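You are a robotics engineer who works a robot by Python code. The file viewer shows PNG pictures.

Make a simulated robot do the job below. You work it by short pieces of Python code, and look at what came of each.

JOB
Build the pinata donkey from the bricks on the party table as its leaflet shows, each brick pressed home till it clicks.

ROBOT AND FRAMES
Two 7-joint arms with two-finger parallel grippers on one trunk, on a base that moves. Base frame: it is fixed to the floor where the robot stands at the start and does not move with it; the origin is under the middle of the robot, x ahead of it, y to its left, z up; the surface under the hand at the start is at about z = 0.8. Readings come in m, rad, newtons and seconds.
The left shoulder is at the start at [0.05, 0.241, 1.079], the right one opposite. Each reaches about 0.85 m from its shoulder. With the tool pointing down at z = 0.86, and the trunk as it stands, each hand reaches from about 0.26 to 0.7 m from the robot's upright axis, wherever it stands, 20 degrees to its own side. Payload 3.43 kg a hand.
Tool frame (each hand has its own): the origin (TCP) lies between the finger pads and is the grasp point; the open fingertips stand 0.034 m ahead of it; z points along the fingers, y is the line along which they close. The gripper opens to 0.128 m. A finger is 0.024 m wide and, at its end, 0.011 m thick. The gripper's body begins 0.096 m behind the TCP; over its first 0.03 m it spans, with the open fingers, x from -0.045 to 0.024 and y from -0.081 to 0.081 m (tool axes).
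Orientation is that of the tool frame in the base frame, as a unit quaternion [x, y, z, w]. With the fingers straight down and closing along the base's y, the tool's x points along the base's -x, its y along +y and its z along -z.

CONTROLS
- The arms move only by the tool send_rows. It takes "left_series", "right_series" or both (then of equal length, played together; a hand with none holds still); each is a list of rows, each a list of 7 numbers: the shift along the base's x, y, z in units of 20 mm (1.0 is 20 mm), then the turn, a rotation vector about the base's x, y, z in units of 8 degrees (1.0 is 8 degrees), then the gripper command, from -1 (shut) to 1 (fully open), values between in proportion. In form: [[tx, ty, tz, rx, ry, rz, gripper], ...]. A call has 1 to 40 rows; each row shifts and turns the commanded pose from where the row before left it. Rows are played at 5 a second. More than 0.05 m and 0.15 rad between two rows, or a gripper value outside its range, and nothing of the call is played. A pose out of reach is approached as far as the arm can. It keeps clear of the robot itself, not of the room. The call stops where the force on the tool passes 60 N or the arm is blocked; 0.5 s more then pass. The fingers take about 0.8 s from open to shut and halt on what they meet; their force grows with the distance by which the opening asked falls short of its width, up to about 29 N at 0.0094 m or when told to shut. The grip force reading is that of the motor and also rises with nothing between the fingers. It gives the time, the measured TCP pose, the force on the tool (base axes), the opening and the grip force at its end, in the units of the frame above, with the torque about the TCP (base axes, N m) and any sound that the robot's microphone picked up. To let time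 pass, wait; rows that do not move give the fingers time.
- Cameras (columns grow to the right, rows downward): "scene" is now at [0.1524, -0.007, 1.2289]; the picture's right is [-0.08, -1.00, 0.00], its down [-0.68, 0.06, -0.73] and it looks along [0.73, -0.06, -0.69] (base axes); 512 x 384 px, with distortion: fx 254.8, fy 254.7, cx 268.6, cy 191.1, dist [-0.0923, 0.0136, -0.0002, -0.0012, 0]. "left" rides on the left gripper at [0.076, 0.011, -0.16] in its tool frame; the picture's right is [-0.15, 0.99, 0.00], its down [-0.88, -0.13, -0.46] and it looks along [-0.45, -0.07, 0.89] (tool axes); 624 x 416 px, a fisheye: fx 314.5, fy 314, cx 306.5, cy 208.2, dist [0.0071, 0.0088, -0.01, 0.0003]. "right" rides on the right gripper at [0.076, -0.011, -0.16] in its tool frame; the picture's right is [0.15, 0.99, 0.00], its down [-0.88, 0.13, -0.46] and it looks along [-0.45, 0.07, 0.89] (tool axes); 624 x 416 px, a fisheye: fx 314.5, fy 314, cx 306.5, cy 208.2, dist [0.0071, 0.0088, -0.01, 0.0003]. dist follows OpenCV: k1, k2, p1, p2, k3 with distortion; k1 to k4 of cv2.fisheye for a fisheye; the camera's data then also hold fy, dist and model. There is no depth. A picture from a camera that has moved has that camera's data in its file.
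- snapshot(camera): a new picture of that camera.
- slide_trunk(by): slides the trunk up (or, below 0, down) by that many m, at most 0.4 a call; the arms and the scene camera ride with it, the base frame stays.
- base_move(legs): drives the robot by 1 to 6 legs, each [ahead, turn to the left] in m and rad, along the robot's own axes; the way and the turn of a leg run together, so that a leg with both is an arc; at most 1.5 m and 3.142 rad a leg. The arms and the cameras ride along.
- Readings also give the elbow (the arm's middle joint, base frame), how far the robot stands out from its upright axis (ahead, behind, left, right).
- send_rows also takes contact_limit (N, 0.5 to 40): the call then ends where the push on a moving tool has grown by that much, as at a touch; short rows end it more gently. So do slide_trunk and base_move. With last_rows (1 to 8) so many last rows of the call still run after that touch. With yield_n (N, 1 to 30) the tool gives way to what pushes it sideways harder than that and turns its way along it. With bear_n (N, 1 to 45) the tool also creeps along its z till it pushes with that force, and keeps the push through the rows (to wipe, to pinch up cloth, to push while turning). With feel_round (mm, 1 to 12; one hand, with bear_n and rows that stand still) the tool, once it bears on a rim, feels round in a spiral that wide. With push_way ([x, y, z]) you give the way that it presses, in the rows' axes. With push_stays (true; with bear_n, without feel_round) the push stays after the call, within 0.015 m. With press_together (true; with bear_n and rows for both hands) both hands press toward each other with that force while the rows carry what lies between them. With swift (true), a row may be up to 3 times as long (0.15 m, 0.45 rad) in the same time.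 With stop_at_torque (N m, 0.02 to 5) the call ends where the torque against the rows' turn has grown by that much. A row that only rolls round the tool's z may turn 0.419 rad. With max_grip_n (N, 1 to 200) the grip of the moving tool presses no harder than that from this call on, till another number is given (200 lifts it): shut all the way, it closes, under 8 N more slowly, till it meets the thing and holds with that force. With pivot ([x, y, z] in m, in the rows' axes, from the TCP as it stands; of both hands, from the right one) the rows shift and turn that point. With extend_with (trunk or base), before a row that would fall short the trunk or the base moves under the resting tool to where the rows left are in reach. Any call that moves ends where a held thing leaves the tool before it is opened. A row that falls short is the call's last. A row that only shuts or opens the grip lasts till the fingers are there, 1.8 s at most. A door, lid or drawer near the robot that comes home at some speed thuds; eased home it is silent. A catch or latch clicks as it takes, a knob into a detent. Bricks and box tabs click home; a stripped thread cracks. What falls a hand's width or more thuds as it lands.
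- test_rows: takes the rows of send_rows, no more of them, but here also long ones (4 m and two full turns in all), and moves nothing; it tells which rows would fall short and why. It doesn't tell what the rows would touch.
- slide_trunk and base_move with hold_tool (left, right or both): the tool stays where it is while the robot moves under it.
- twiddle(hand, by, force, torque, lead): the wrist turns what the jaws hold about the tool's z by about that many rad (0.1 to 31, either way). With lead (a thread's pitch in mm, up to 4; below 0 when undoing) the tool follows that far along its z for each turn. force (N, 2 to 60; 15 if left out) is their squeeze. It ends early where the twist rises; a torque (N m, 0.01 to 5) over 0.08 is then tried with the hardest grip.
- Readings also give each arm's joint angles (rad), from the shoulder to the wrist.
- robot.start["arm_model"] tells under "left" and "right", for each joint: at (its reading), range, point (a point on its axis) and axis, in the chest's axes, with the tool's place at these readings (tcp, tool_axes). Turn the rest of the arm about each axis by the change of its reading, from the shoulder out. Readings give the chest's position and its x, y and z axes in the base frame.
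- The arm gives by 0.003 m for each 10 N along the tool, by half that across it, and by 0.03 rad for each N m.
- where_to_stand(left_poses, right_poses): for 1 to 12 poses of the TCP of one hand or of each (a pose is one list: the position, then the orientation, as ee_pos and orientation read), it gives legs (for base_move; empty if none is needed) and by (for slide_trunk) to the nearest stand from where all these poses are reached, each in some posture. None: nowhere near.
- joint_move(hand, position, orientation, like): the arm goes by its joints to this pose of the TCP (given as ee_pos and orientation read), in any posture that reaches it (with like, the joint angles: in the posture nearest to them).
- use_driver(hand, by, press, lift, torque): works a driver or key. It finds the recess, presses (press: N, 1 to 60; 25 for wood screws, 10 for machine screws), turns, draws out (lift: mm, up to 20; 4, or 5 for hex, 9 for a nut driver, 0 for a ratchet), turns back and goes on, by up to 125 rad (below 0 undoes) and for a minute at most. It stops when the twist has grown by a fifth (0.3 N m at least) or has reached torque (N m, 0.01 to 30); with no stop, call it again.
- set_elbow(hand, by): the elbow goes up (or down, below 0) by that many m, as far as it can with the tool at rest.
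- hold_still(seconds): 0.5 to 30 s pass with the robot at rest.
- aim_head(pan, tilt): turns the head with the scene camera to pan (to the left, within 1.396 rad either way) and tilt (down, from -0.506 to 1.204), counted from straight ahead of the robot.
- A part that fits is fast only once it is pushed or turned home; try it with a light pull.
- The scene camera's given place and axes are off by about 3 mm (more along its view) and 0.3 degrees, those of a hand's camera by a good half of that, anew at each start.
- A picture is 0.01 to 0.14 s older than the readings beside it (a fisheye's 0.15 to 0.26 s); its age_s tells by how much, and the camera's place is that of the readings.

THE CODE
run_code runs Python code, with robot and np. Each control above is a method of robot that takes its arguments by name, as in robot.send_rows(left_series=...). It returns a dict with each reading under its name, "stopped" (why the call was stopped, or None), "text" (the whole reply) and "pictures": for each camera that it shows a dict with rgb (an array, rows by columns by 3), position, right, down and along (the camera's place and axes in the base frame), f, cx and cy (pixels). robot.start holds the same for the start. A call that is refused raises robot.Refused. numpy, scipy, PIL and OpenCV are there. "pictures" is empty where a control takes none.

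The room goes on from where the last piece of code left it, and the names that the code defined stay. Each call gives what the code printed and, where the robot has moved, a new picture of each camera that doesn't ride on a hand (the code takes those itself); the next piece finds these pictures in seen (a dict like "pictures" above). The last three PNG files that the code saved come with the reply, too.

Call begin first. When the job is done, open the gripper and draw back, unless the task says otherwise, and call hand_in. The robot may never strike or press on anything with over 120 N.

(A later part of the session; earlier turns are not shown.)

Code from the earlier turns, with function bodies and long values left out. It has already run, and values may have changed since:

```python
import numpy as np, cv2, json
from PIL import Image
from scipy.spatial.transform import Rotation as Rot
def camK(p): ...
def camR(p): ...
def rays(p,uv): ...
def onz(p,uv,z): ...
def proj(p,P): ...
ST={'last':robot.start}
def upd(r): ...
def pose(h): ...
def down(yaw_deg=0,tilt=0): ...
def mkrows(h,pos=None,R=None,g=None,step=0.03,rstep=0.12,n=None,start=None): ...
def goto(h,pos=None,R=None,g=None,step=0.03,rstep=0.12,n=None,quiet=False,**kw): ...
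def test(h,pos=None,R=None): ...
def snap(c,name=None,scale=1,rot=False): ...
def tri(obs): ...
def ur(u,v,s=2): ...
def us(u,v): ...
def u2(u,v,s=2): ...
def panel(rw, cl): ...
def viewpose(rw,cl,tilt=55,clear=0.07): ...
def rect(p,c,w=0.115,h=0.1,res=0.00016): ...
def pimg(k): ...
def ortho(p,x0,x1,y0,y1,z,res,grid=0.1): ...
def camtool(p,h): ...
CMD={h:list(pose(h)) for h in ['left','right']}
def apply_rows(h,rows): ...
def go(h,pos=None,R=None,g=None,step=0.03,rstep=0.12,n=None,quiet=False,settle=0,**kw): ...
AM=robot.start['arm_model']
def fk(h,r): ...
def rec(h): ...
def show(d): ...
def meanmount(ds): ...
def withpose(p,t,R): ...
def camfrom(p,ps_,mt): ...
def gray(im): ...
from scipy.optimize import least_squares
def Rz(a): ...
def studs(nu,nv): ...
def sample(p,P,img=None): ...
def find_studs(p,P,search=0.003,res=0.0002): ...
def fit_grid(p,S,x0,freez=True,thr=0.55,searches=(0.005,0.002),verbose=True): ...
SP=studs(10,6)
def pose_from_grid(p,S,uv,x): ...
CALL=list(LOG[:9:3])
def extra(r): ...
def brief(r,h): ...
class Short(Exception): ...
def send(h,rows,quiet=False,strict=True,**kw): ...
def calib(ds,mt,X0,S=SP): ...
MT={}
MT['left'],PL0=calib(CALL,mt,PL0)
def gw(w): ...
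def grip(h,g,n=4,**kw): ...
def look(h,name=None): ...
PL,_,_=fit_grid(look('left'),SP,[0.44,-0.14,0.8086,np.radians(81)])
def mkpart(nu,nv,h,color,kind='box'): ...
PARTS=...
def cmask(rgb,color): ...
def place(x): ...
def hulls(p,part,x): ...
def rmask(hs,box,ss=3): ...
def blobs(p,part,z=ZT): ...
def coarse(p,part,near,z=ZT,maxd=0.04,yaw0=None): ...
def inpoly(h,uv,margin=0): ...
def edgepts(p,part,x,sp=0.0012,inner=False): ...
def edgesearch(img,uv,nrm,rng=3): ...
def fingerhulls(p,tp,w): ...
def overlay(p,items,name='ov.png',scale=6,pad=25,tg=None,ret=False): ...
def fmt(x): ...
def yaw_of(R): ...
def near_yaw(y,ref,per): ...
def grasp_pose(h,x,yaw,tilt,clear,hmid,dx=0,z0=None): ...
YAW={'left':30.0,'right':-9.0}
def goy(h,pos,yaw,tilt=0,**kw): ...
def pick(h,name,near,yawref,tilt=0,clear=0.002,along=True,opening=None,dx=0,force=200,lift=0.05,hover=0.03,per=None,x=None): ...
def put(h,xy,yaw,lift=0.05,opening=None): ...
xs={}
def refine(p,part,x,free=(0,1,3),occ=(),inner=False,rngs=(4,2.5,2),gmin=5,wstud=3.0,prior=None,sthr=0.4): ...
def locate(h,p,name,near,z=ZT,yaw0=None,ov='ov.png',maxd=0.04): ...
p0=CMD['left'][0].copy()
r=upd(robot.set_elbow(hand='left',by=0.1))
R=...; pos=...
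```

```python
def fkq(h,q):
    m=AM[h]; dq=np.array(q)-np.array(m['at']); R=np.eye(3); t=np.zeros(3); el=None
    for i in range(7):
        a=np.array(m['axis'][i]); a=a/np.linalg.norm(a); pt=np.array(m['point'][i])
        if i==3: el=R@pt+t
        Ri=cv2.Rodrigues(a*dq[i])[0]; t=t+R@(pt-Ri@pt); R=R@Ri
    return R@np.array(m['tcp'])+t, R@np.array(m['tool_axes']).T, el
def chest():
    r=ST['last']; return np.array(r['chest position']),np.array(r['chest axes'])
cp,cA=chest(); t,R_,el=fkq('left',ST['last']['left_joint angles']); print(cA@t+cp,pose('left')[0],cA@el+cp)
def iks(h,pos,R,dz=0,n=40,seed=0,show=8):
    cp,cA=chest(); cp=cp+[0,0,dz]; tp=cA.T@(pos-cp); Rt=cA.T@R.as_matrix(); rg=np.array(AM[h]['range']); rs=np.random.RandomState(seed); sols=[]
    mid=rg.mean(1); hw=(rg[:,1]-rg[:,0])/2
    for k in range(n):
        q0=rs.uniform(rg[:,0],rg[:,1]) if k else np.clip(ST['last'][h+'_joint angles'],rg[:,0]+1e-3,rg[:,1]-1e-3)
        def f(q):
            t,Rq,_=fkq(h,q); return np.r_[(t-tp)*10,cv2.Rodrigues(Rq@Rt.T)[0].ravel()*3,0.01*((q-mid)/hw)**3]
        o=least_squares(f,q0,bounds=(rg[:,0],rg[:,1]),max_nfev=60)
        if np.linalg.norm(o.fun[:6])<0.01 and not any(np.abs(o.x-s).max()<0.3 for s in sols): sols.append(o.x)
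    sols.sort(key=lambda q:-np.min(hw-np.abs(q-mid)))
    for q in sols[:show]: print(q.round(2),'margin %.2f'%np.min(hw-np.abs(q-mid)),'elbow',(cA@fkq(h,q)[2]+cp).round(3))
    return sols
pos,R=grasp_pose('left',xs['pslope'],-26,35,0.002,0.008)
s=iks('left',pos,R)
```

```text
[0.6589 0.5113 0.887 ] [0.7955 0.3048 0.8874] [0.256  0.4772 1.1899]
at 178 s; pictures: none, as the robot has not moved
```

```python
def chest():
    r=ST['last']; return np.array(r['chest position']),np.array(r['chest axes']).T
cp,cA=chest(); t,R_,el=fkq('left',ST['last']['left_joint angles']); print(cA@t+cp,pose('left')[0],cA@el+cp)
s=iks('left',pos,R)
print('trunk lower'); s2=iks('left',pos,R,dz=-0.1,n=15)
print('trunk higher'); s2=iks('left',pos,R,dz=0.08,n=15)
```

```text
[0.7946 0.3064 0.8868] [0.7955 0.3048 0.8874] [0.4014 0.4004 1.1898]
[ 1.28  0.88 -1.16  0.97  1.48 -1.02 -0.29] margin 0.93 elbow [0.416 0.408 1.023]
[ 1.1   0.79 -0.76  0.97  1.22 -1.16 -0.33] margin 0.85 elbow [0.418 0.392 0.988]
[ 0.96  0.57 -0.17  0.97  0.78 -1.38 -0.47] margin 0.63 elbow [0.427 0.343 0.943]
[ 1.14  0.08  0.84  0.97 -0.22 -1.53 -0.99] margin 0.48 elbow [0.465 0.212 0.96 ]
[1.76 0.04 2.17 0.97 1.69 1.04 1.71] margin 0.40 elbow [0.484 0.197 1.126]
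[ 1.3  -0.02  1.21  0.97 -0.59 -1.45 -1.17] margin 0.39 elbow [0.477 0.183 1.001]
[ 1.62 -0.03  1.86  0.97  1.98  1.19  1.75] margin 0.38 elbow [0.485 0.178 1.087]
[ 1.77  0.84 -2.17  0.97 -0.95  0.7   2.74] margin 0.27 elbow [0.426 0.4   1.109]
trunk lower
[ 1.29  0.78 -0.71  0.96  1.18 -1.37 -0.3 ] margin 0.64 elbow [0.432 0.387 0.927]
[ 1.85 -0.01  1.93  0.96  1.72  1.24  1.84] margin 0.39 elbow [0.476 0.184 1.057]
[ 1.56 -0.03  1.33  0.96 -0.85 -1.52 -1.17] margin 0.37 elbow [0.485 0.177 0.978]
[ 1.64 -0.04  1.51  0.96  2.12  1.45  1.92] margin 0.36 elbow [0.484 0.174 1.001]
[ 1.33  0.09  0.83  0.96 -0.35 -1.67 -0.95] margin 0.34 elbow [0.482 0.21  0.918]
[ 1.59  0.9  -1.4   0.96 -1.52  1.13  2.89] margin 0.12 elbow [0.42  0.41  0.985]
trunk higher
[ 1.01  0.75 -0.82  0.86  1.28 -0.99 -0.41] margin 0.83 elbow [0.414 0.383 1.044]
[ 0.98  0.15  0.72  0.86 -0.02 -1.36 -0.95] margin 0.55 elbow [0.445 0.235 1.   ]
[ 1.14  0.04  1.15  0.86 -0.41 -1.32 -1.15] margin 0.44 elbow [0.462 0.201 1.035]
[ 1.27  0.84 -1.45  0.86 -1.43  0.78  2.75] margin 0.25 elbow [0.422 0.397 1.094]
[1.18 0.02 1.24 0.86 2.65 1.3  1.95] margin 0.22 elbow [0.466 0.196 1.045]
[1.7  0.2  2.54 0.86 1.45 0.79 1.65] margin 0.02 elbow [0.486 0.24  1.181]
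at 178 s; pictures: none, as the robot has not moved
```

```python
goy('left',[0.66,0.38,1.04],-5,35)
s=iks('left',np.array([0.66,0.38,1.04]),down(-15,35),n=20)
```

```text
left t 180.3 pos [0.6581 0.3788 1.0416] eul [  0.57 -35.04  -5.23] F [0.4, 0.1, 0.1] T [-0.01, 0.0, -0.01] w 0.0748 gf 0.0
[-0.17  1.78  0.48  1.71  1.74 -1.23  0.14] margin 0.77 elbow [0.256 0.508 1.149]
[ 0.03  2.02  0.06  1.71  1.99 -0.99  0.05] margin 0.55 elbow [0.238 0.488 1.215]
[ 1.21  1.4  -0.65  1.71  1.48 -1.53  0.15] margin 0.47 elbow [0.292 0.505 1.072]
[ 2.22 -0.19  1.78  1.7  -1.58 -1.42 -1.6 ] margin 0.21 elbow [0.418 0.137 1.262]
[ 1.93 -0.2   1.47  1.7  -1.33 -1.71 -1.56] margin 0.20 elbow [0.456 0.127 1.19 ]
[ 2.11 -0.2   1.66  1.71  1.66  1.53  1.55] margin 0.20 elbow [0.433 0.13  1.236]
[-0.02  2.39 -0.24  1.7  -0.59  0.69  2.86] margin 0.14 elbow [0.237 0.424 1.303]
[ 1.71  1.45 -1.22  1.71 -1.58  1.44 -2.99] margin 0.01 elbow [0.28  0.509 1.094]
at 180 s; pictures: scene
```

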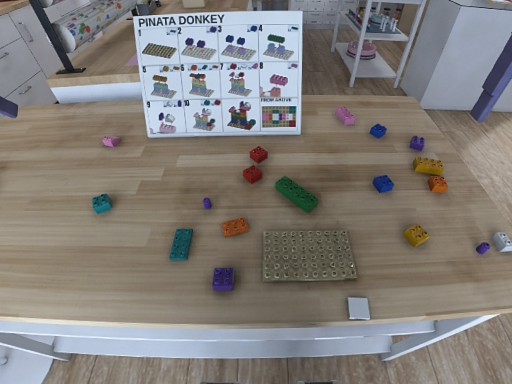

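```python
goy('left',[0.74,0.40,1.03],-5,70)
q0=np.array(ST['last']['left_joint angles']); print(q0)
s=iks('left',np.array([0.74,0.40,1.03]),down(-10,70),n=20)
def path(h,q0,q1,n=7):
    cp,cA=chest()
    for a in np.linspace(0,1,n):
        t,R_,el=fkq(h,q0+(q1-q0)*a); print((cA@t+cp).round(3),(cA@(t+R_@[0.076,0,-0.16])+cp).round(3),(cA@el+cp).round(3))
cand=[q for q in s if q[4]>0 and q[5]<0]; q1=min(cand,key=lambda q:np.abs(q[:4]-q0[:4]).sum()); print(q1); path('left',q0,q1)
```

```text
left t 182.0 pos [0.7396 0.401  1.0301] eul [ -0.05 -70.02  -4.72] F [-0.3, -0.3, 0.1] T [-0.01, -0.02, 0.0] w 0.0748 gf 0.0
[ 2.25   1.609 -2.129  1.857 -2.161  0.572 -2.503]
[ 0.27  1.02  0.32  1.8   1.05 -1.01  0.02] margin 0.71 elbow [0.281 0.47  0.934]
[ 0.44  1.69 -0.44  1.8   1.24 -0.37  0.47] margin 0.71 elbow [0.232 0.519 1.113]
[ 1.    1.63 -0.93  1.8   1.24 -0.45  0.4 ] margin 0.71 elbow [0.233 0.521 1.091]
[ 0.5   0.65  0.48  1.8   0.83 -1.35 -0.24] margin 0.66 elbow [0.339 0.387 0.877]
[ 0.07  1.92 -0.28  1.8  -2.14  0.14 -2.23] margin 0.64 elbow [0.237 0.502 1.183]
[ 0.04  1.96 -0.28  1.8   0.85 -0.11  1.09] margin 0.61 elbow [0.239 0.499 1.192]
[ 2.09 -0.06  1.97  1.8  -0.78 -1.4  -1.97] margin 0.34 elbow [0.448 0.171 1.227]
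[2.42 0.15 2.29 1.8  2.14 1.09 0.91] margin 0.28 elbow [0.396 0.242 1.3  ]
[ 0.9994  1.6271 -0.9281  1.8013  1.2377 -0.445   0.4044]
[0.74  0.4   1.031] [0.564 0.415 1.014] [0.238 0.52  1.075]
[0.728 0.338 1.043] [0.552 0.337 1.055] [0.236 0.52  1.076]
[0.725 0.315 1.087] [0.557 0.333 1.143] [0.234 0.521 1.078]
[0.733 0.334 1.125] [0.584 0.404 1.19 ] [0.233 0.521 1.081]
[0.747 0.375 1.127] [0.607 0.481 1.15 ] [0.232 0.521 1.084]
[0.753 0.407 1.089] [0.6   0.492 1.064] [0.232 0.521 1.087]
[0.74 0.4  1.03] [0.566 0.431 1.013] [0.233 0.521 1.091]
at 182 s; pictures: scene
```

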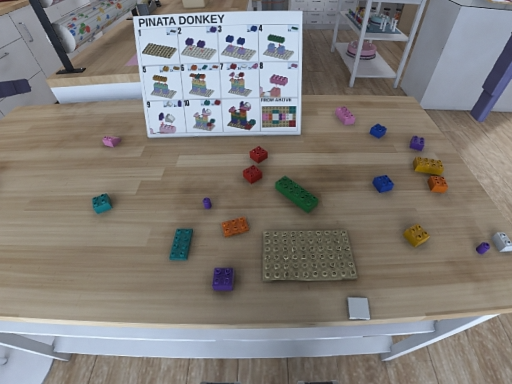

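```python
def jmove(h,pos,yaw,tilt,like):
    R=down(yaw,tilt); r=upd(robot.joint_move(hand=h,position=[float(a) for a in pos],orientation=[float(a) for a in R.as_quat()],like=[float(a) for a in like]))
    print(extra(r),r[h+'_joint angles']); brief(r,h); CMD[h]=[np.array(pos,float),R]; YAW[h]=yaw; return r
jmove('left',[0.74,0.40,1.03],-10,70,q1)
pos,R=grasp_pose('left',xs['pslope'],-26,35,0.002,0.008)
goy('left',pos+[-0.03,0.01,0.06],-26,35,settle=2)
print(ST['last']['left_joint angles'],ST['last']['left_elbow'])
test('left',pos,R)
p=look('left','a.png'); xs['pslope'],_=locate('left',p,'pslope',xs['pslope'],yaw0=xs['pslope'][3])
```

```text
[] [1.655, 1.614, -1.573, 1.799, 1.22, -0.464, 0.391]
left t 187.1 pos [0.7405 0.4009 1.0279] eul [ -0.13 -69.81  -9.85] F [0.4, -0.2, -0.9] T [-0.01, -0.05, 0.0] w 0.0748 gf 0.1
left t 189.0 pos [0.8052 0.3149 0.8961] eul [ -0.35 -34.82 -25.92] F [0.43, -0.04, -0.46] T [-0.01, 0.0, -0.02] w 0.0748 gf 0.2
[1.58, 1.037, -1.573, 1.164, 1.693, -0.981, -0.204] [0.3917, 0.4418, 1.0882]
every row is in reach
pslope iou 0.95 | [0.8532 0.2957 0.7995] yaw -28.18 n 72 res 0.10 bias -0.02 studs 2 [-0.07  0.11]
at 189 s; pictures: scene, a.png, ov.png
```

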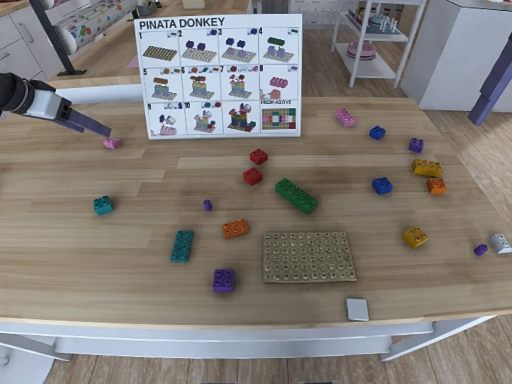

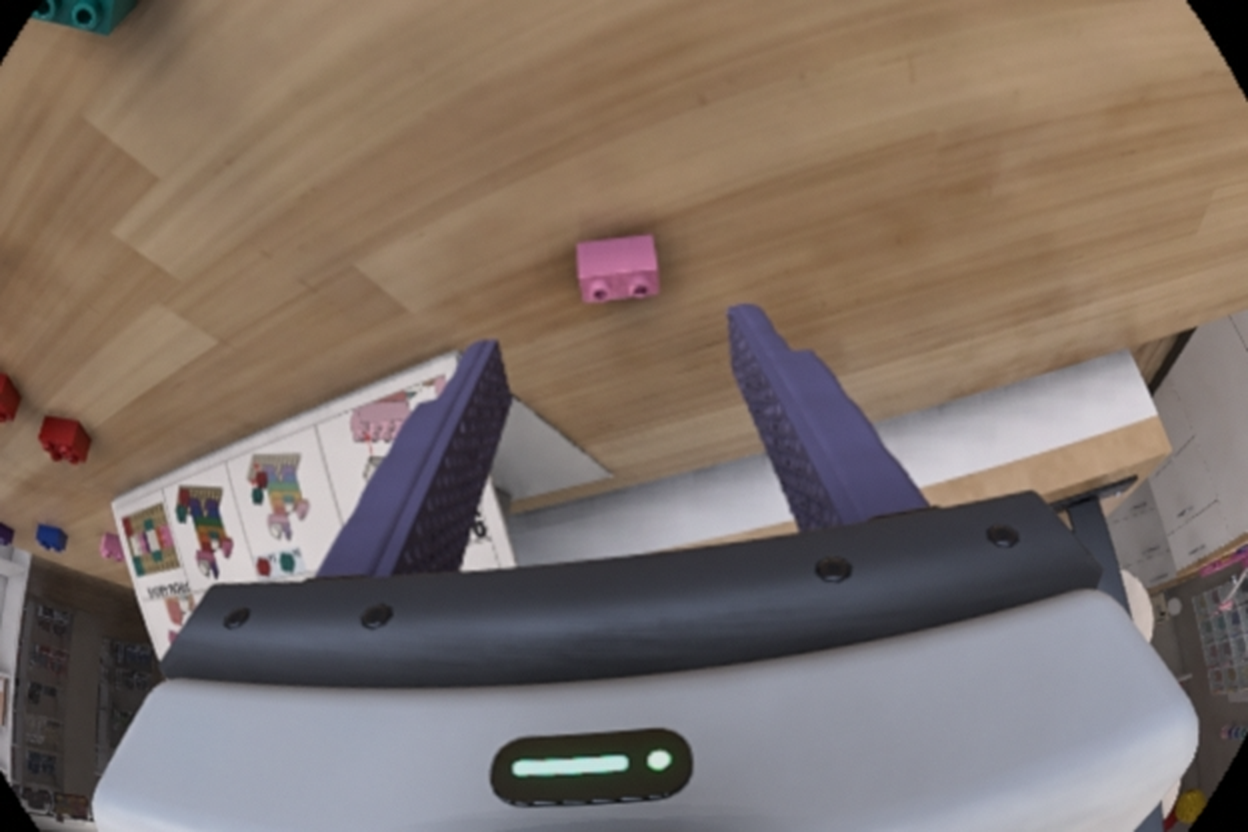

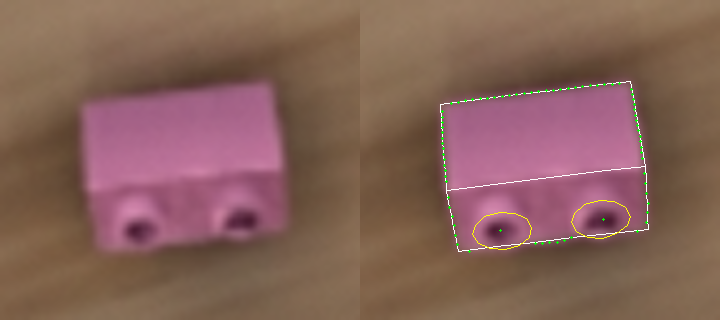

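```python
pick('left','pslope',xs['pslope'],-28,tilt=35,x=xs['pslope'],dx=-0.002)
goy('left',[0.70,0.28,0.89],-40,35,quiet=True)
test('left',[0.41,0.10,0.84],down(-99,35))
put('left',[0.41,0.078],-99)
print(ST['last']['left_joint angles'])
goy('left',[0.55,0.30,0.98],-60,15)
```

```text
pslope iou 0.96 | [0.8532 0.2953 0.7995] yaw -28.54 n 83 res 0.08 bias 0.03 studs 2 [0.11 0.06]
left t 194.3 pos [0.836  0.3052 0.8363] eul [ -0.19 -35.23 -28.48] F [0.04, 0.09, 0.05] T [-0.02, 0.0, -0.02] w 0.0307 gf 28.9
left t 195.9 pos [0.8352 0.3059 0.8868] eul [ -0.19 -35.23 -28.48] F [0.04, -0.13, 0.3] T [-0.01, -0.01, 0.01] w 0.0307 gf 29.4
every row is in reach
left t 202.5 pos [0.4138 0.0973 0.8372] eul [ -0.04 -34.84 -99.08] F [-0.05, -0.43, -0.32] T [0.01, 0.0, -0.02] w 0.0307 gf 29.1
left t 204.9 pos [0.4127 0.0981 0.887 ] eul [ -0.1  -34.85 -98.9 ] F [0.2, -0.5, -0.2] T [0.02, -0.01, 0.03] w 0.0477 gf 0.2
[1.347, 1.386, -1.335, 2.409, 1.897, -1.101, -0.625]
left t 207.1 pos [0.5496 0.3    0.9813] eul [ -0.08 -15.03 -60.  ] F [0.0, -0.2, 0.0] T [-0.01, -0.01, 0.02] w 0.0477 gf 0.0
at 207 s; pictures: scene, ov.png
```

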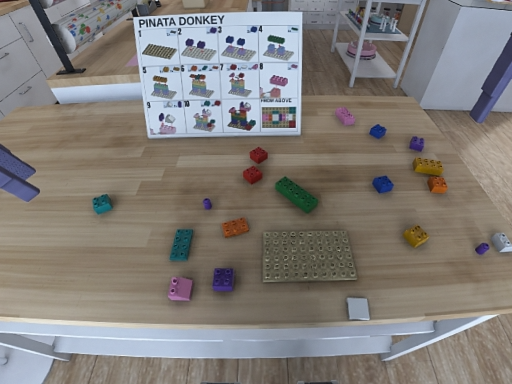

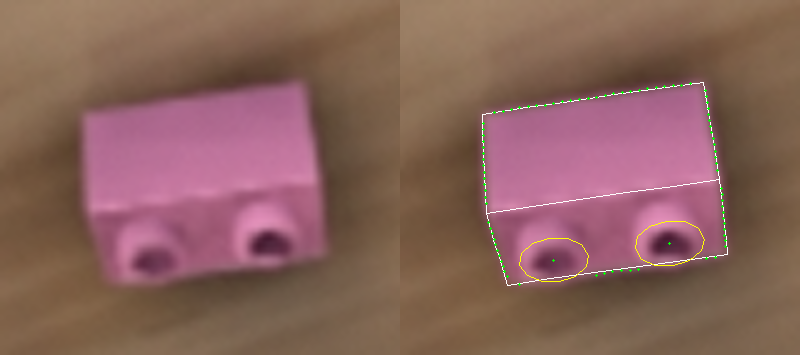

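```python
CMD['right']=list(pose('right')); YAW['right']=-9
goy('right',[0.60,-0.50,1.03],-20,70)
q0=np.array(ST['last']['right_joint angles']); print(q0)
s=iks('right',np.array([0.60,-0.50,1.03]),down(-15,70),n=20)
cand=[q for q in s if q[4]>0 and q[5]<0]; q1=min(cand,key=lambda q:np.abs(q[:4]-q0[:4]).sum()); print(q1); path('right',q0,q1)
```

```text
right t 209.8 pos [ 0.6014 -0.4994  1.0301] eul [  0.66 -70.12 -20.58] F [0.3, 0.2, -0.1] T [0.01, -0.03, 0.0] w 0.1282 gf 0.1
[ 1.838  1.382 -1.763  2.117 -2.615  0.979 -1.859]
[ 0.94  1.38 -0.78  2.1   0.61 -0.94  1.01] margin 0.41 elbow [ 0.12  -0.57   1.051]
[ 0.48  1.01 -0.1   2.1   0.58 -1.17  0.62] margin 0.41 elbow [ 0.153 -0.534  0.944]
[-0.46  1.87  0.41  2.1   0.52 -0.73  1.46] margin 0.41 elbow [ 0.114 -0.561  1.162]
[ 0.49  0.62  0.14  2.1   0.46 -1.38  0.26] margin 0.41 elbow [ 0.207 -0.462  0.87 ]
[ 0.8   1.35 -0.62  2.1  -2.53  0.97 -2.17] margin 0.33 elbow [ 0.122 -0.568  1.038]
[ 1.39  1.43 -1.27  2.1  -2.54  0.89 -2.04] margin 0.32 elbow [ 0.116 -0.571  1.076]
[ 2.46 -0.26  2.44  2.1   2.53  0.96  0.88] margin 0.12 elbow [ 0.313 -0.227  1.307]
[ 0.99 -0.38  0.84  2.1  -0.14 -1.59 -0.88] margin 0.02 elbow [ 0.368 -0.2    0.934]
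[ 0.9433  1.3803 -0.7836  2.0991  0.6076 -0.9404  1.0135]
[ 0.6   -0.5    1.031] [ 0.434 -0.44   1.014] [ 0.129 -0.57   1.099]
[ 0.598 -0.385  1.001] [ 0.43  -0.348  1.046] [ 0.13  -0.57   1.091]
[ 0.586 -0.303  1.053] [ 0.432 -0.329  1.137] [ 0.131 -0.57   1.083]
[ 0.589 -0.3    1.135] [ 0.454 -0.398  1.194] [ 0.13  -0.57   1.074]
[ 0.609 -0.37   1.176] [ 0.473 -0.482  1.158] [ 0.128 -0.57   1.066]
[ 0.623 -0.457  1.135] [ 0.464 -0.502  1.07 ] [ 0.124 -0.57   1.058]
[ 0.6  -0.5   1.03] [ 0.43  -0.454  1.013] [ 0.12  -0.57   1.051]
at 210 s; pictures: scene
```

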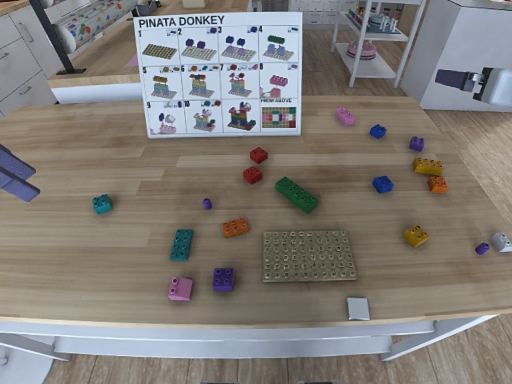

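```python
P=np.array([0.66,-0.40,1.05])
goy('right',P,10,75)
q0=np.array(ST['last']['right_joint angles']); print(q0)
q1=q0.copy(); q1[4]+=np.pi; q1[5]*=-1; q1[6]+=np.pi; print(q1); path('right',q0,q1)
jmove('right',P,10,75,q1)
```

```text
right t 211.3 pos [ 0.6589 -0.3996  1.0511] eul [  0.34 -74.83   9.56] F [0.7, -0.3, 0.1] T [-0.01, -0.01, -0.01] w 0.1282 gf 0.2
[ 1.85   1.267 -1.81   1.936 -2.356  0.415 -2.224]
[ 1.85    1.267  -1.81    1.936   0.7856 -0.415   0.9176]
[ 0.66  -0.398  1.049] [ 0.488 -0.428  1.018] [ 0.163 -0.563  1.11 ]
[ 0.645 -0.348  1.05 ] [ 0.468 -0.35   1.057] [ 0.163 -0.563  1.11 ]
[ 0.638 -0.32   1.078] [ 0.474 -0.341  1.141] [ 0.163 -0.563  1.11 ]
[ 0.643 -0.324  1.11 ] [ 0.504 -0.404  1.187] [ 0.163 -0.563  1.11 ]
[ 0.655 -0.352  1.121] [ 0.529 -0.473  1.149] [ 0.163 -0.563  1.11 ]
[ 0.665 -0.384  1.099] [ 0.522 -0.483  1.067] [ 0.163 -0.563  1.11 ]
[ 0.66  -0.398  1.049] [ 0.488 -0.428  1.018] [ 0.163 -0.563  1.11 ]
[] [1.695, 1.278, -1.635, 1.932, 0.822, -0.436, 0.84]
right t 215.9 pos [ 0.6603 -0.3999  1.0512] eul [  0.11 -74.99  10.05] F [0.3, 0.5, 0.0] T [-0.02, -0.04, 0.03] w 0.1282 gf 0.1
at 216 s; pictures: scene
```

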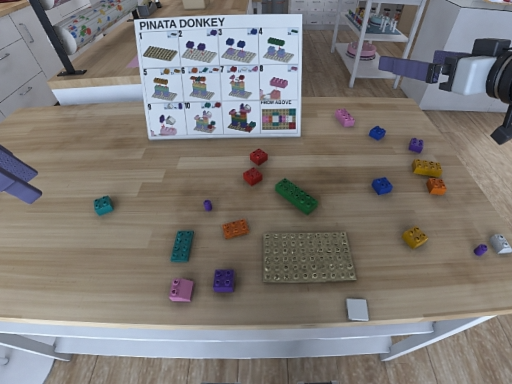

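```python
goy('right',[0.46,-0.20,0.95],-9,0)
CALR=[]
for yaw,tilt,z in [(-9,0,0.90),(35,0,0.87),(81,0,0.87),(81,15,0.88),(20,-12,0.88),(-50,0,0.87),(-99,0,0.86),(-99,28,0.87),(-99,-15,0.88),(-135,0,0.88),(-99,0,0.95),(-99,0,0.90)]:
    rows=mkrows('right',[PL[0],PL[1],z],down(yaw,tilt),start=CMD['right'])
    t=robot.test_rows(right_series=rows)['text']
    if 'every row' not in t: print(yaw,tilt,t[:200]); continue
    r=goy('right',[PL[0],PL[1],z],yaw,tilt,quiet=True,settle=4)
    d=rec('right'); CALR.append(d); print(yaw,tilt,r['right_joint angles'],((d['meas'][0]-d['cmd'][0])*1000).round(1),np.degrees((d['meas'][1]*d['cmd'][1].inv()).as_rotvec()).round(2))
mtr=meanmount(CALR); print(mtr[0],np.degrees(mtr[1].as_rotvec()))
MT['right'],PLR=calib(CALR,mtr,PL)
look('right','a.png')
```

```text
right t 218.8 pos [ 0.4577 -0.1986  0.9516] eul [-0.11 -0.01 -9.06] F [-0.1, 1.2, -1.0] T [0.0, 0.01, -0.01] w 0.1282 gf 0.1
-9 0 [1.862, 0.478, -1.679, 1.998, 1.819, -1.489, 1.494] [0.8 2.2 0.5] [-0.11  0.01  0.05]
35 0 [1.756, 0.482, -1.681, 2.021, 1.705, -1.478, 0.752] [-0.6  0.4 -0.1] [-0.04 -0.25  0.02]
81 0 [1.721, 0.487, -1.646, 2.019, 1.688, -1.506, -0.051] [-0.5  0.6  0.1] [0.25 0.06 0.08]
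81 15 [1.646, 0.691, -1.559, 2.115, 1.688, -1.337, -0.154] [-0.8  1.3  0.2] [-0.35 -0.11  0.07]
20 -12 [1.782, 0.379, -1.705, 1.806, 1.913, -1.602, 0.892] [-0.1  0.4  0.7] [0.02 0.02 0.04]
-50 0 [1.897, 0.466, -1.819, 2.016, 1.798, -1.356, 2.203] [-0.2  0.1 -0.3] [ 0.3   0.11 -0.05]
-99 0 [2.105, 0.374, -2.077, 2.021, 1.927, -1.121, 3.004] [-1.1 -0.4 -0.4] [ 0.07 -0.09  0.08]
-99 28 [2.176, -0.077, -2.175, 1.74, 2.124, -1.426, 3.007] [ 1.3  0.5 -0.3] [-0.22  0.14  0.11]
-99 -15 [2.162, 0.576, -2.122, 2.114, 1.988, -0.916, 2.857] [-0.1  0.9 -1.3] [-0.25 -0.04  0.15]
  resync 2.3 mm 2.1 deg
right t 241.1 pos [ 0.4396 -0.1394  0.8813] eul [  -0.3     0.75 -133.08] F [-0.35, 0.11, -0.15] T [0.02, -0.01, 0.01] w 0.1282 gf 0.0
Traceback (most recent call last):
  File "code45", line 8, in <module>
    r=goy('right',[PL[0],PL[1],z],yaw,tilt,quiet=True,settle=4)
  File "code29", line 19, in goy
    try: r=go(h,p0+(pos-p0)*k/n,down(y0+(yaw-y0)*k/n,tilt),**kk)
           ~~^^^^^^^^^^^^^^^^^^^^^^^^^^^^^^^^^^^^^^^^^^^^^^^^^^^
  File "code15", line 21, in go
    return send(h,rows,quiet=quiet,**kw)
  File "code19", line 22, in send
    brief(r,h); raise Short()
                ^^^^^^^^^^^^^
Short
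at 241 s; pictures: scene
```

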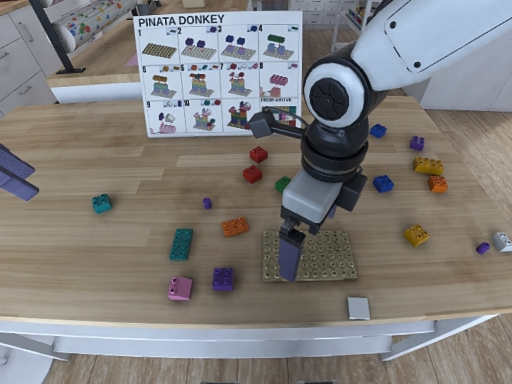

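```python
CMD['right']=[np.array([PL[0],PL[1],0.88]),down(-135)]; YAW['right']=-135
r=goy('right',[0.48,-0.29,0.90],0,0,settle=3,g=-0.6)
mtr=meanmount(CALR); print(mtr[0],np.degrees(mtr[1].as_rotvec()))
MT['right'],PLR=calib(CALR,mtr,PL)
```

```text
resync 1.6 mm 2.2 deg
right t 243.5 pos [ 0.4605 -0.2152  0.8914] eul [ -0.08   0.76 -65.41] F [0.6, 0.5, 0.5] T [-0.04, 0.01, 0.01] w 0.0251 gf 0.0
Traceback (most recent call last):
  File "code46", line 3, in <module>
    r=goy('right',[0.48,-0.29,0.90],0,0,settle=3,g=-0.6)
  File "code29", line 19, in goy
    try: r=go(h,p0+(pos-p0)*k/n,down(y0+(yaw-y0)*k/n,tilt),**kk)
           ~~^^^^^^^^^^^^^^^^^^^^^^^^^^^^^^^^^^^^^^^^^^^^^^^^^^^
  File "code15", line 21, in go
    return send(h,rows,quiet=quiet,**kw)
  File "code19", line 22, in send
    brief(r,h); raise Short()
                ^^^^^^^^^^^^^
Short
at 244 s; pictures: scene
```

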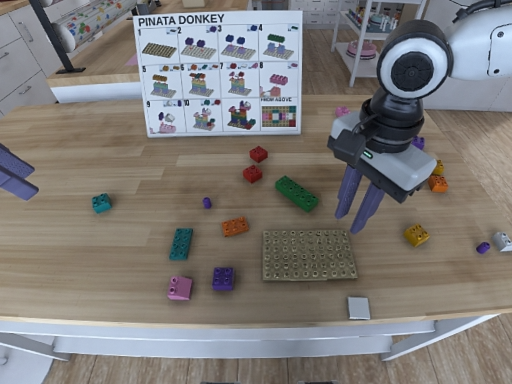

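```python
def sync(h,pos=None,yaw=None,tilt=None):
    pos=CMD[h][0] if pos is None else np.array(pos,float); R=CMD[h][1] if yaw is None else down(yaw,tilt or 0)
    r=upd(robot.joint_move(hand=h,position=[float(a) for a in pos],orientation=[float(a) for a in R.as_quat()],like=[float(a) for a in ST['last'][h+'_joint angles']]))
    if extra(r): print(extra(r))
    CMD[h]=[pos.copy(),R]
    if yaw is not None: YAW[h]=yaw
    return r
r=goy('right',[0.48,-0.29,0.90],0,0,settle=1,g=-0.6)
brief(sync('right',[0.48,-0.29,0.90],0,0),'right')
mtr=meanmount(CALR); print(mtr[0],np.degrees(mtr[1].as_rotvec()))
MT['right'],PLR=calib(CALR,mtr,PL)
go('right',[0.48,-0.29,0.838],settle=2,step=0.015)
for k in range(12):
    z=CMD['right'][0][2]-0.001
    r=go('right',[0.48,-0.29,z],settle=3,quiet=True)
    print(round(z,4),r['right_ee_pos'][2],r['right_mean force'],r['right_wrist_torque'])
    if abs(r['right_mean force'][2])>5: break
go('right',[0.48,-0.29,0.90],g=1)
```

```text
right t 246.0 pos [ 0.4788 -0.2896  0.8999] eul [ 0.   -0.23  0.  ] F [-0.4, 0.1, 0.6] T [0.0, -0.01, -0.01] w 0.0251 gf 0.0
right t 246.8 pos [ 0.4794 -0.2904  0.9001] eul [-0.11 -0.11 -0.11] F [-0.2, -1.5, -0.1] T [-0.01, -0.04, -0.01] w 0.0251 gf 0.0
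[ 0.0762 -0.0114 -0.159 ] [-22.3568 -19.2768  79.8672]
grid [ 0.4407 -0.1445  0.8085] yaw 81.46 n 60 med res px 0.2
grid [ 0.4412 -0.1424  0.81  ] yaw 81.35 n 59 med res px 0.24
grid [ 0.4406 -0.1419  0.8095] yaw 81.29 n 60 med res px 0.25
grid [ 0.4406 -0.1412  0.8103] yaw 81.31 n 60 med res px 0.24
grid [ 0.4405 -0.1427  0.8092] yaw 81.49 n 58 med res px 0.26
grid [ 0.4398 -0.1441  0.8095] yaw 81.52 n 59 med res px 0.25
grid [ 0.439  -0.144   0.8101] yaw 81.37 n 60 med res px 0.25
grid [ 0.4383 -0.1447  0.8106] yaw 81.32 n 19 med res px 0.14
grid [ 0.4384 -0.1438  0.8102] yaw 81.32 n 60 med res px 0.23
dmount mm [ 0.006   0.3664 -2.3617] deg [0.3277 0.1224 0.1031] sd [0.249  0.3667 0.6356] [0.058  0.1036 0.1708] grid [ 0.4396 -0.1429  0.8114  1.4194] [0.151  0.1485 0.6259]
[[ 0.16  0.62  0.95 -0.01 -0.05 -0.06]
 [-0.18 -0.21 -0.26 -0.08 -0.01 -0.01]
 [-0.09  0.19  0.25  0.    0.02  0.1 ]
 [-0.01 -0.06  0.06 -0.15  0.01  0.05]
 [ 0.17 -0.3   0.21 -0.16 -0.01 -0.11]
 [-0.07 -0.42  0.28  0.08 -0.11 -0.07]
 [-0.35  0.   -0.33 -0.01 -0.01  0.01]
 [ 0.21  0.05 -0.46 -0.09  0.01  0.01]
 [ 0.17  0.14 -0.7   0.02 -0.09  0.08]]
right t 248.2 pos [ 0.4811 -0.2898  0.8376] eul [ 0.    0.   -0.34] F [0.03, 0.16, -0.39] T [0.02, -0.01, 0.01] w 0.0251 gf 0.1
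0.837 0.8372 [0.19, 0.11, -0.02] [0.0, 0.03, 0.0]
0.836 0.8358 [-0.21, 0.18, -0.18] [0.0, 0.03, 0.0]
0.835 0.8339 [-0.15, 0.04, 0.05] [-0.01, 0.0, -0.01]
0.834 0.8334 [0.04, -0.05, 1.48] [0.02, 0.02, 0.0]
0.833 0.8334 [0.22, -0.24, 2.21] [0.03, 0.01, 0.02]
0.832 0.8334 [-0.49, -0.4, 5.03] [0.04, 0.04, 0.01]
right t 254.6 pos [ 0.4807 -0.2908  0.8993] eul [ 0.11 -0.23 -0.  ] F [-0.1, -0.6, 0.3] T [0.03, 0.0, 0.01] w 0.1276 gf 0.1
at 255 s; pictures: scene
```

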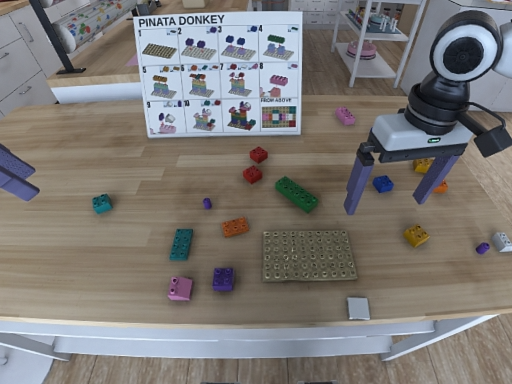

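```python
def calib(ds,mt,X0,S=SP,zp=0.8099):
    obs=[]
    for d in ds:
        x,g,uv=fit_grid(camfrom(d['p'],d['cmd'],mt),S,X0,verbose=False); obs.append((d,g,uv))
    def f(v):
        m=(mt[0]+v[:3],mt[1]*Rot.from_rotvec(v[3:6])); out=[]
        for k,(d,g,uv) in enumerate(obs):
            e=v[10+6*k:16+6*k]
            ps_=(d['cmd'][0]+e[:3],Rot.from_rotvec(e[3:])*d['cmd'][1])
            out.append((proj(camfrom(d['p'],ps_,m),S[g]@Rz(v[9]).T+v[6:9])-uv).ravel()/0.25)
            out.append(e[:3]/0.0004); out.append(e[3:]/0.002)
        out.append(v[:3]/0.002); out.append(v[3:6]/0.004); out.append([(v[8]-zp)/0.0002])
        return np.concatenate(out)
    o=least_squares(f,np.r_[np.zeros(6),X0,np.zeros(6*len(obs))],x_scale=1e-3); v=o.x
    print('dmount mm',v[:3]*1000,'deg',np.degrees(v[3:6]),'grid',fmt(v[6:10]))
    return (mt[0]+v[:3],mt[1]*Rot.from_rotvec(v[3:6])),v[6:10]
MT['right'],PLR=calib(CALR,mtr,PL)
MT['left'],_=calib(CALL,meanmount(CALL),PL0)
ZT=0.800; ZTIP={'left':0.800,'right':0.800}
locate.__defaults__=(ZT,None,'ov.png',0.04); coarse.__defaults__=(ZT,0.04,None); blobs.__defaults__=(ZT,)
goy('right',[0.72,-0.44,0.93],-15,28,settle=3)
p=look('right','a.png')
for k,n,near in [('p24','p24',[0.85,-0.365]),('blue2','blue',[0.765,-0.43]),('purple2','purple',[0.695,-0.51])]:
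    xs[k],_=locate('right',p,n,near,ov=None)
overlay(p,[(PARTS[n],xs[k]) for k,n in [('p24','p24'),('blue2','blue'),('purple2','purple')]],'b.png',scale=3)
```

```text
dmount mm [ 0.0775  0.3695 -0.9982] deg [0.3254 0.1196 0.1066] grid [0.4395 -0.1429 0.8100] yaw 81.32
dmount mm [-1.2953 -1.483  -1.5502] deg [0.2176 0.0307 0.1512] grid [0.4877 0.4048 0.8099] yaw 97.45
right t 257.3 pos [ 0.72   -0.4388  0.9297] eul [ -0.2  -27.81 -14.99] F [0.44, -0.46, -0.13] T [-0.01, -0.01, 0.01] w 0.1276 gf 0.0
p24 iou 0.80 | [0.8521 -0.3676 0.8000] yaw 5.44 n 68 res 0.22 bias 0.11 studs 4 [-0.19 -0.27]
blue iou 0.86 | [0.7641 -0.4331 0.8000] yaw 31.10 n 91 res 0.10 bias -0.24 studs 4 [-0.01 -0.36]
purple iou 0.87 | [0.6973 -0.5165 0.8000] yaw 54.69 n 99 res 0.08 bias -0.18 studs 4 [ 0.31 -0.06]
at 257 s; pictures: scene, a.png, b.png
```

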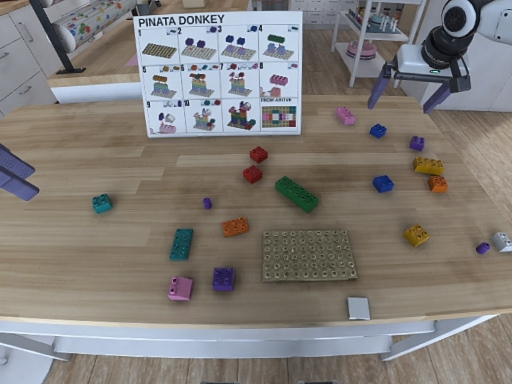

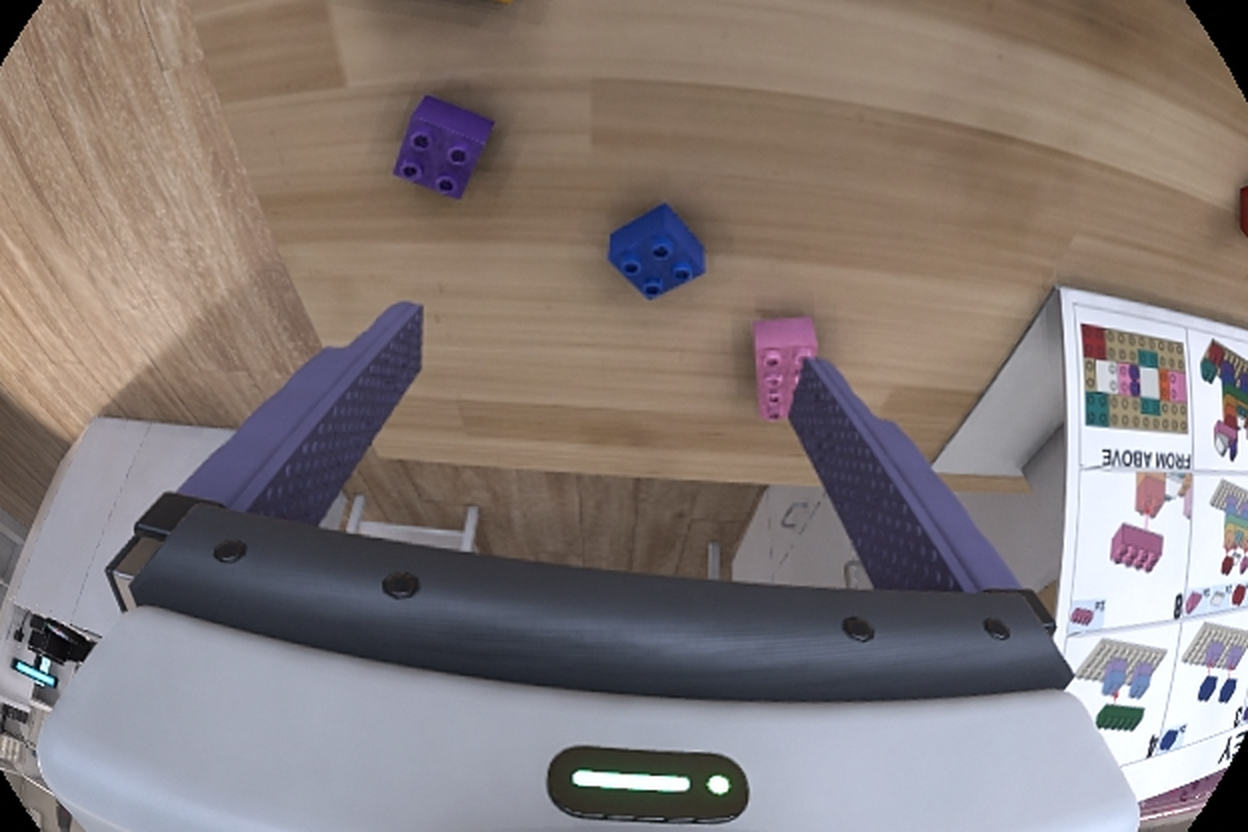

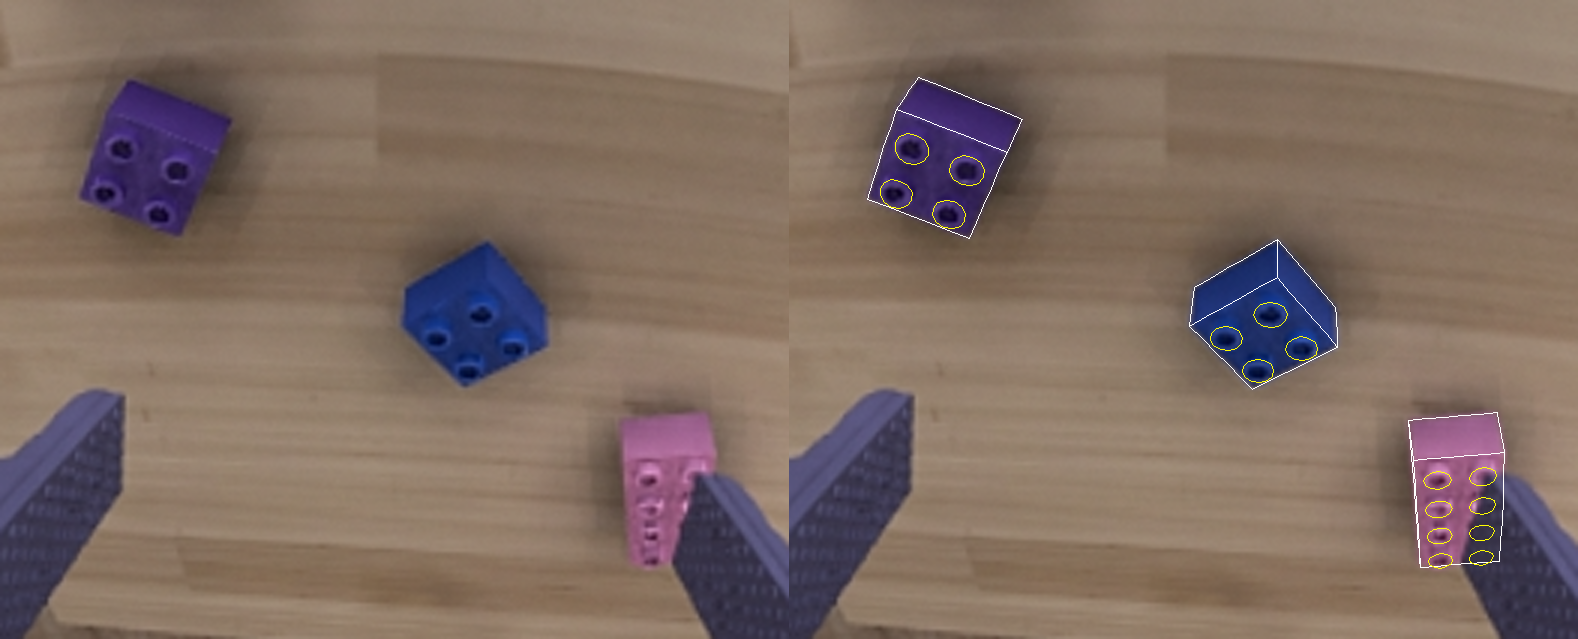

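```python
def testgrasp(h,x,yaw,tilt,dx=0,clear=0.002):
    pos,R=grasp_pose(h,x,yaw,tilt,clear,0.01,dx)
    rows=mkrows(h,pos+[0,0,0.05],R,start=CMD[h],step=0.05,rstep=0.15)+mkrows(h,pos,R,start=(pos+[0,0,0.05],R),step=0.025)
    print(yaw,tilt,pos,robot.test_rows(**{h+'_series':rows})['text'][:260])
testgrasp('right',xs['purple2'],-35,22)
testgrasp('right',xs['blue2'],-59,38); testgrasp('right',xs['blue2'],31,38)
testgrasp('right',xs['p24'],5,45,-0.012); testgrasp('right',xs['p24'],5,50,-0.012)
```

```text
-35 22 [ 0.688 -0.51   0.838] every row is in reach
-59 38 [ 0.7536 -0.4155  0.8362] every row is in reach
31 38 [ 0.7466 -0.4436  0.8362] every row is in reach
5 45 [ 0.8162 -0.3707  0.8345] every row is in reach
5 50 [ 0.8142 -0.3709  0.833 ] every row is in reach
at 257 s; pictures: scene
```

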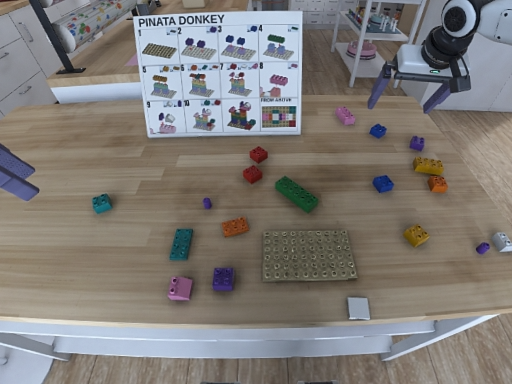

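```python
pick('right','purple',xs['purple2'],-35,tilt=22,x=xs['purple2'])
put('right',[0.50,-0.30],-9)
goy('right',[0.70,-0.42,0.90],31,38,quiet=True)
pick('right','blue',xs['blue2'],31,tilt=38,x=xs['blue2'])
put('right',[0.585,-0.255],20)
goy('right',[0.78,-0.37,0.90],5,45,quiet=True)
pick('right','p24',xs['p24'],5,tilt=45,x=xs['p24'],dx=-0.010)
put('right',[0.65,-0.31],10)
```

```text
purple iou 0.89 | [0.6968 -0.5157 0.8000] yaw 54.80 n 100 res 0.12 bias -0.35 studs 4 [ 0.02 -0.23]
right t 263.2 pos [ 0.6869 -0.5084  0.8395] eul [ -0.13 -21.95 -35.44] F [-0.01, 0.01, 0.3] T [-0.01, -0.01, -0.01] w 0.0308 gf 29.4
right t 264.8 pos [ 0.6865 -0.5082  0.8874] eul [ -0.13 -21.95 -35.44] F [-0.08, -0.14, 0.03] T [-0.02, 0.01, 0.02] w 0.0308 gf 28.5
right t 269.3 pos [ 0.4898 -0.2989  0.8392] eul [  0.05 -22.1   -9.25] F [0.37, -0.45, 1.54] T [-0.05, -0.02, 0.01] w 0.0308 gf 29.2
right t 271.9 pos [ 0.4889 -0.298   0.8875] eul [  0.05 -22.1   -9.25] F [0.0, 0.0, 0.7] T [0.04, 0.0, 0.01] w 0.0477 gf 0.1
blue iou 0.88 | [0.7639 -0.4339 0.8000] yaw 30.93 n 99 res 0.13 bias -0.34 studs 4 [-0.36 -0.87]
right t 279.4 pos [ 0.7462 -0.4441  0.8362] eul [  0.25 -37.94  30.69] F [-0.08, -0.15, -0.07] T [0.01, 0.04, -0.01] w 0.0307 gf 28.8
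right t 281.2 pos [ 0.7456 -0.4443  0.8872] eul [  0.25 -37.94  30.69] F [0.02, 0.01, -0.1] T [0.02, -0.01, 0.03] w 0.0307 gf 28.5
right t 285.7 pos [ 0.5652 -0.2601  0.8363] eul [  0.29 -38.09  20.  ] F [0.31, 0.27, 0.26] T [-0.02, 0.0, 0.0] w 0.0307 gf 29.3
right t 288.3 pos [ 0.565  -0.2616  0.886 ] eul [  0.29 -38.09  20.  ] F [0.0, 0.3, 0.9] T [0.02, 0.06, 0.0] w 0.0477 gf 0.0
p24 iou 0.97 | [0.8506 -0.3693 0.8000] yaw 4.70 n 111 res 0.17 bias -0.23 studs 8 [-0.37 -0.45]
right t 296.1 pos [ 0.8157 -0.3708  0.8344] eul [ -0.4  -45.17   5.13] F [0.13, -0.22, 0.05] T [0.02, 0.01, 0.0] w 0.0309 gf 29.5
right t 297.7 pos [ 0.8165 -0.3709  0.8839] eul [ -0.33 -45.17   4.98] F [0.68, -0.01, -0.09] T [0.02, 0.01, 0.0] w 0.0309 gf 29.4
right t 301.6 pos [ 0.6158 -0.3152  0.8351] eul [ -0.09 -45.09  10.1 ] F [0.38, 0.04, -0.23] T [0.0, 0.0, -0.01] w 0.0309 gf 29.0
right t 304.2 pos [ 0.6136 -0.3146  0.8841] eul [ -0.09 -45.09  10.1 ] F [1.3, 0.0, -0.1] T [0.02, -0.01, 0.02] w 0.0475 gf 0.1
at 304 s; pictures: scene, ov.png
```

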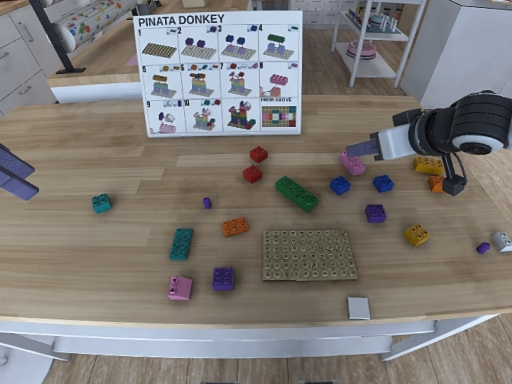

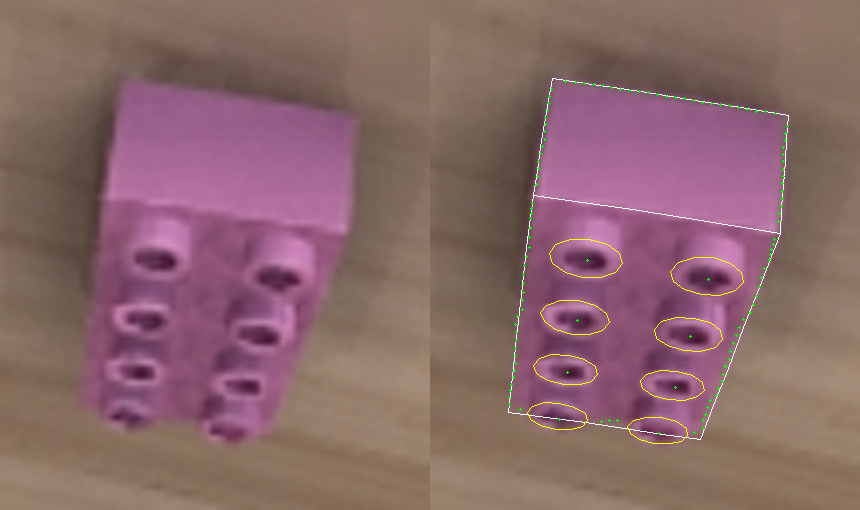

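```python
HS=0.0036
goy('right',[0.68,-0.10,0.90],20,25,settle=3,g=1)
p=look('right')
xs['red2'],_=locate('right',p,'red',[0.71,-0.09],maxd=0.03)
xs['red1'],_=locate('right',p,'red',[0.645,-0.066],maxd=0.03,ov=None)
xs['green'],_=locate('right',p,'green',[0.578,-0.15],ov=None)
y=near_yaw(np.degrees(xs['red2'][3]),15,90); print(y)
testgrasp('right',xs['red2'],y,22)
Image.fromarray(p['rgb']).resize((1248,832),Image.LANCZOS).save('a.png')
```

```text
right t 306.5 pos [ 0.6792 -0.0981  0.9013] eul [  0.01 -25.    20.18] F [0.1, 0.51, 0.34] T [0.02, -0.02, 0.0] w 0.1278 gf 0.2
red iou 0.87 | [0.7177 -0.0948 0.8000] yaw 33.01 n 95 res 0.32 bias -0.84 studs 4 [-0.79 -0.56]
red iou 0.91 | [0.6527 -0.0715 0.8000] yaw 30.28 n 100 res 0.19 bias -0.53 studs 4 [-0.43 -0.3 ]
green iou 0.62 | [0.6094 -0.1347 0.8000] yaw 30.86 n 56 res 0.48 bias -0.42 studs 3 [-0.03 -0.12]
33.014416874604706
33.014416874604706 22 [ 0.7083 -0.101   0.838 ] every row is in reach
at 307 s; pictures: scene, ov.png, a.png
```

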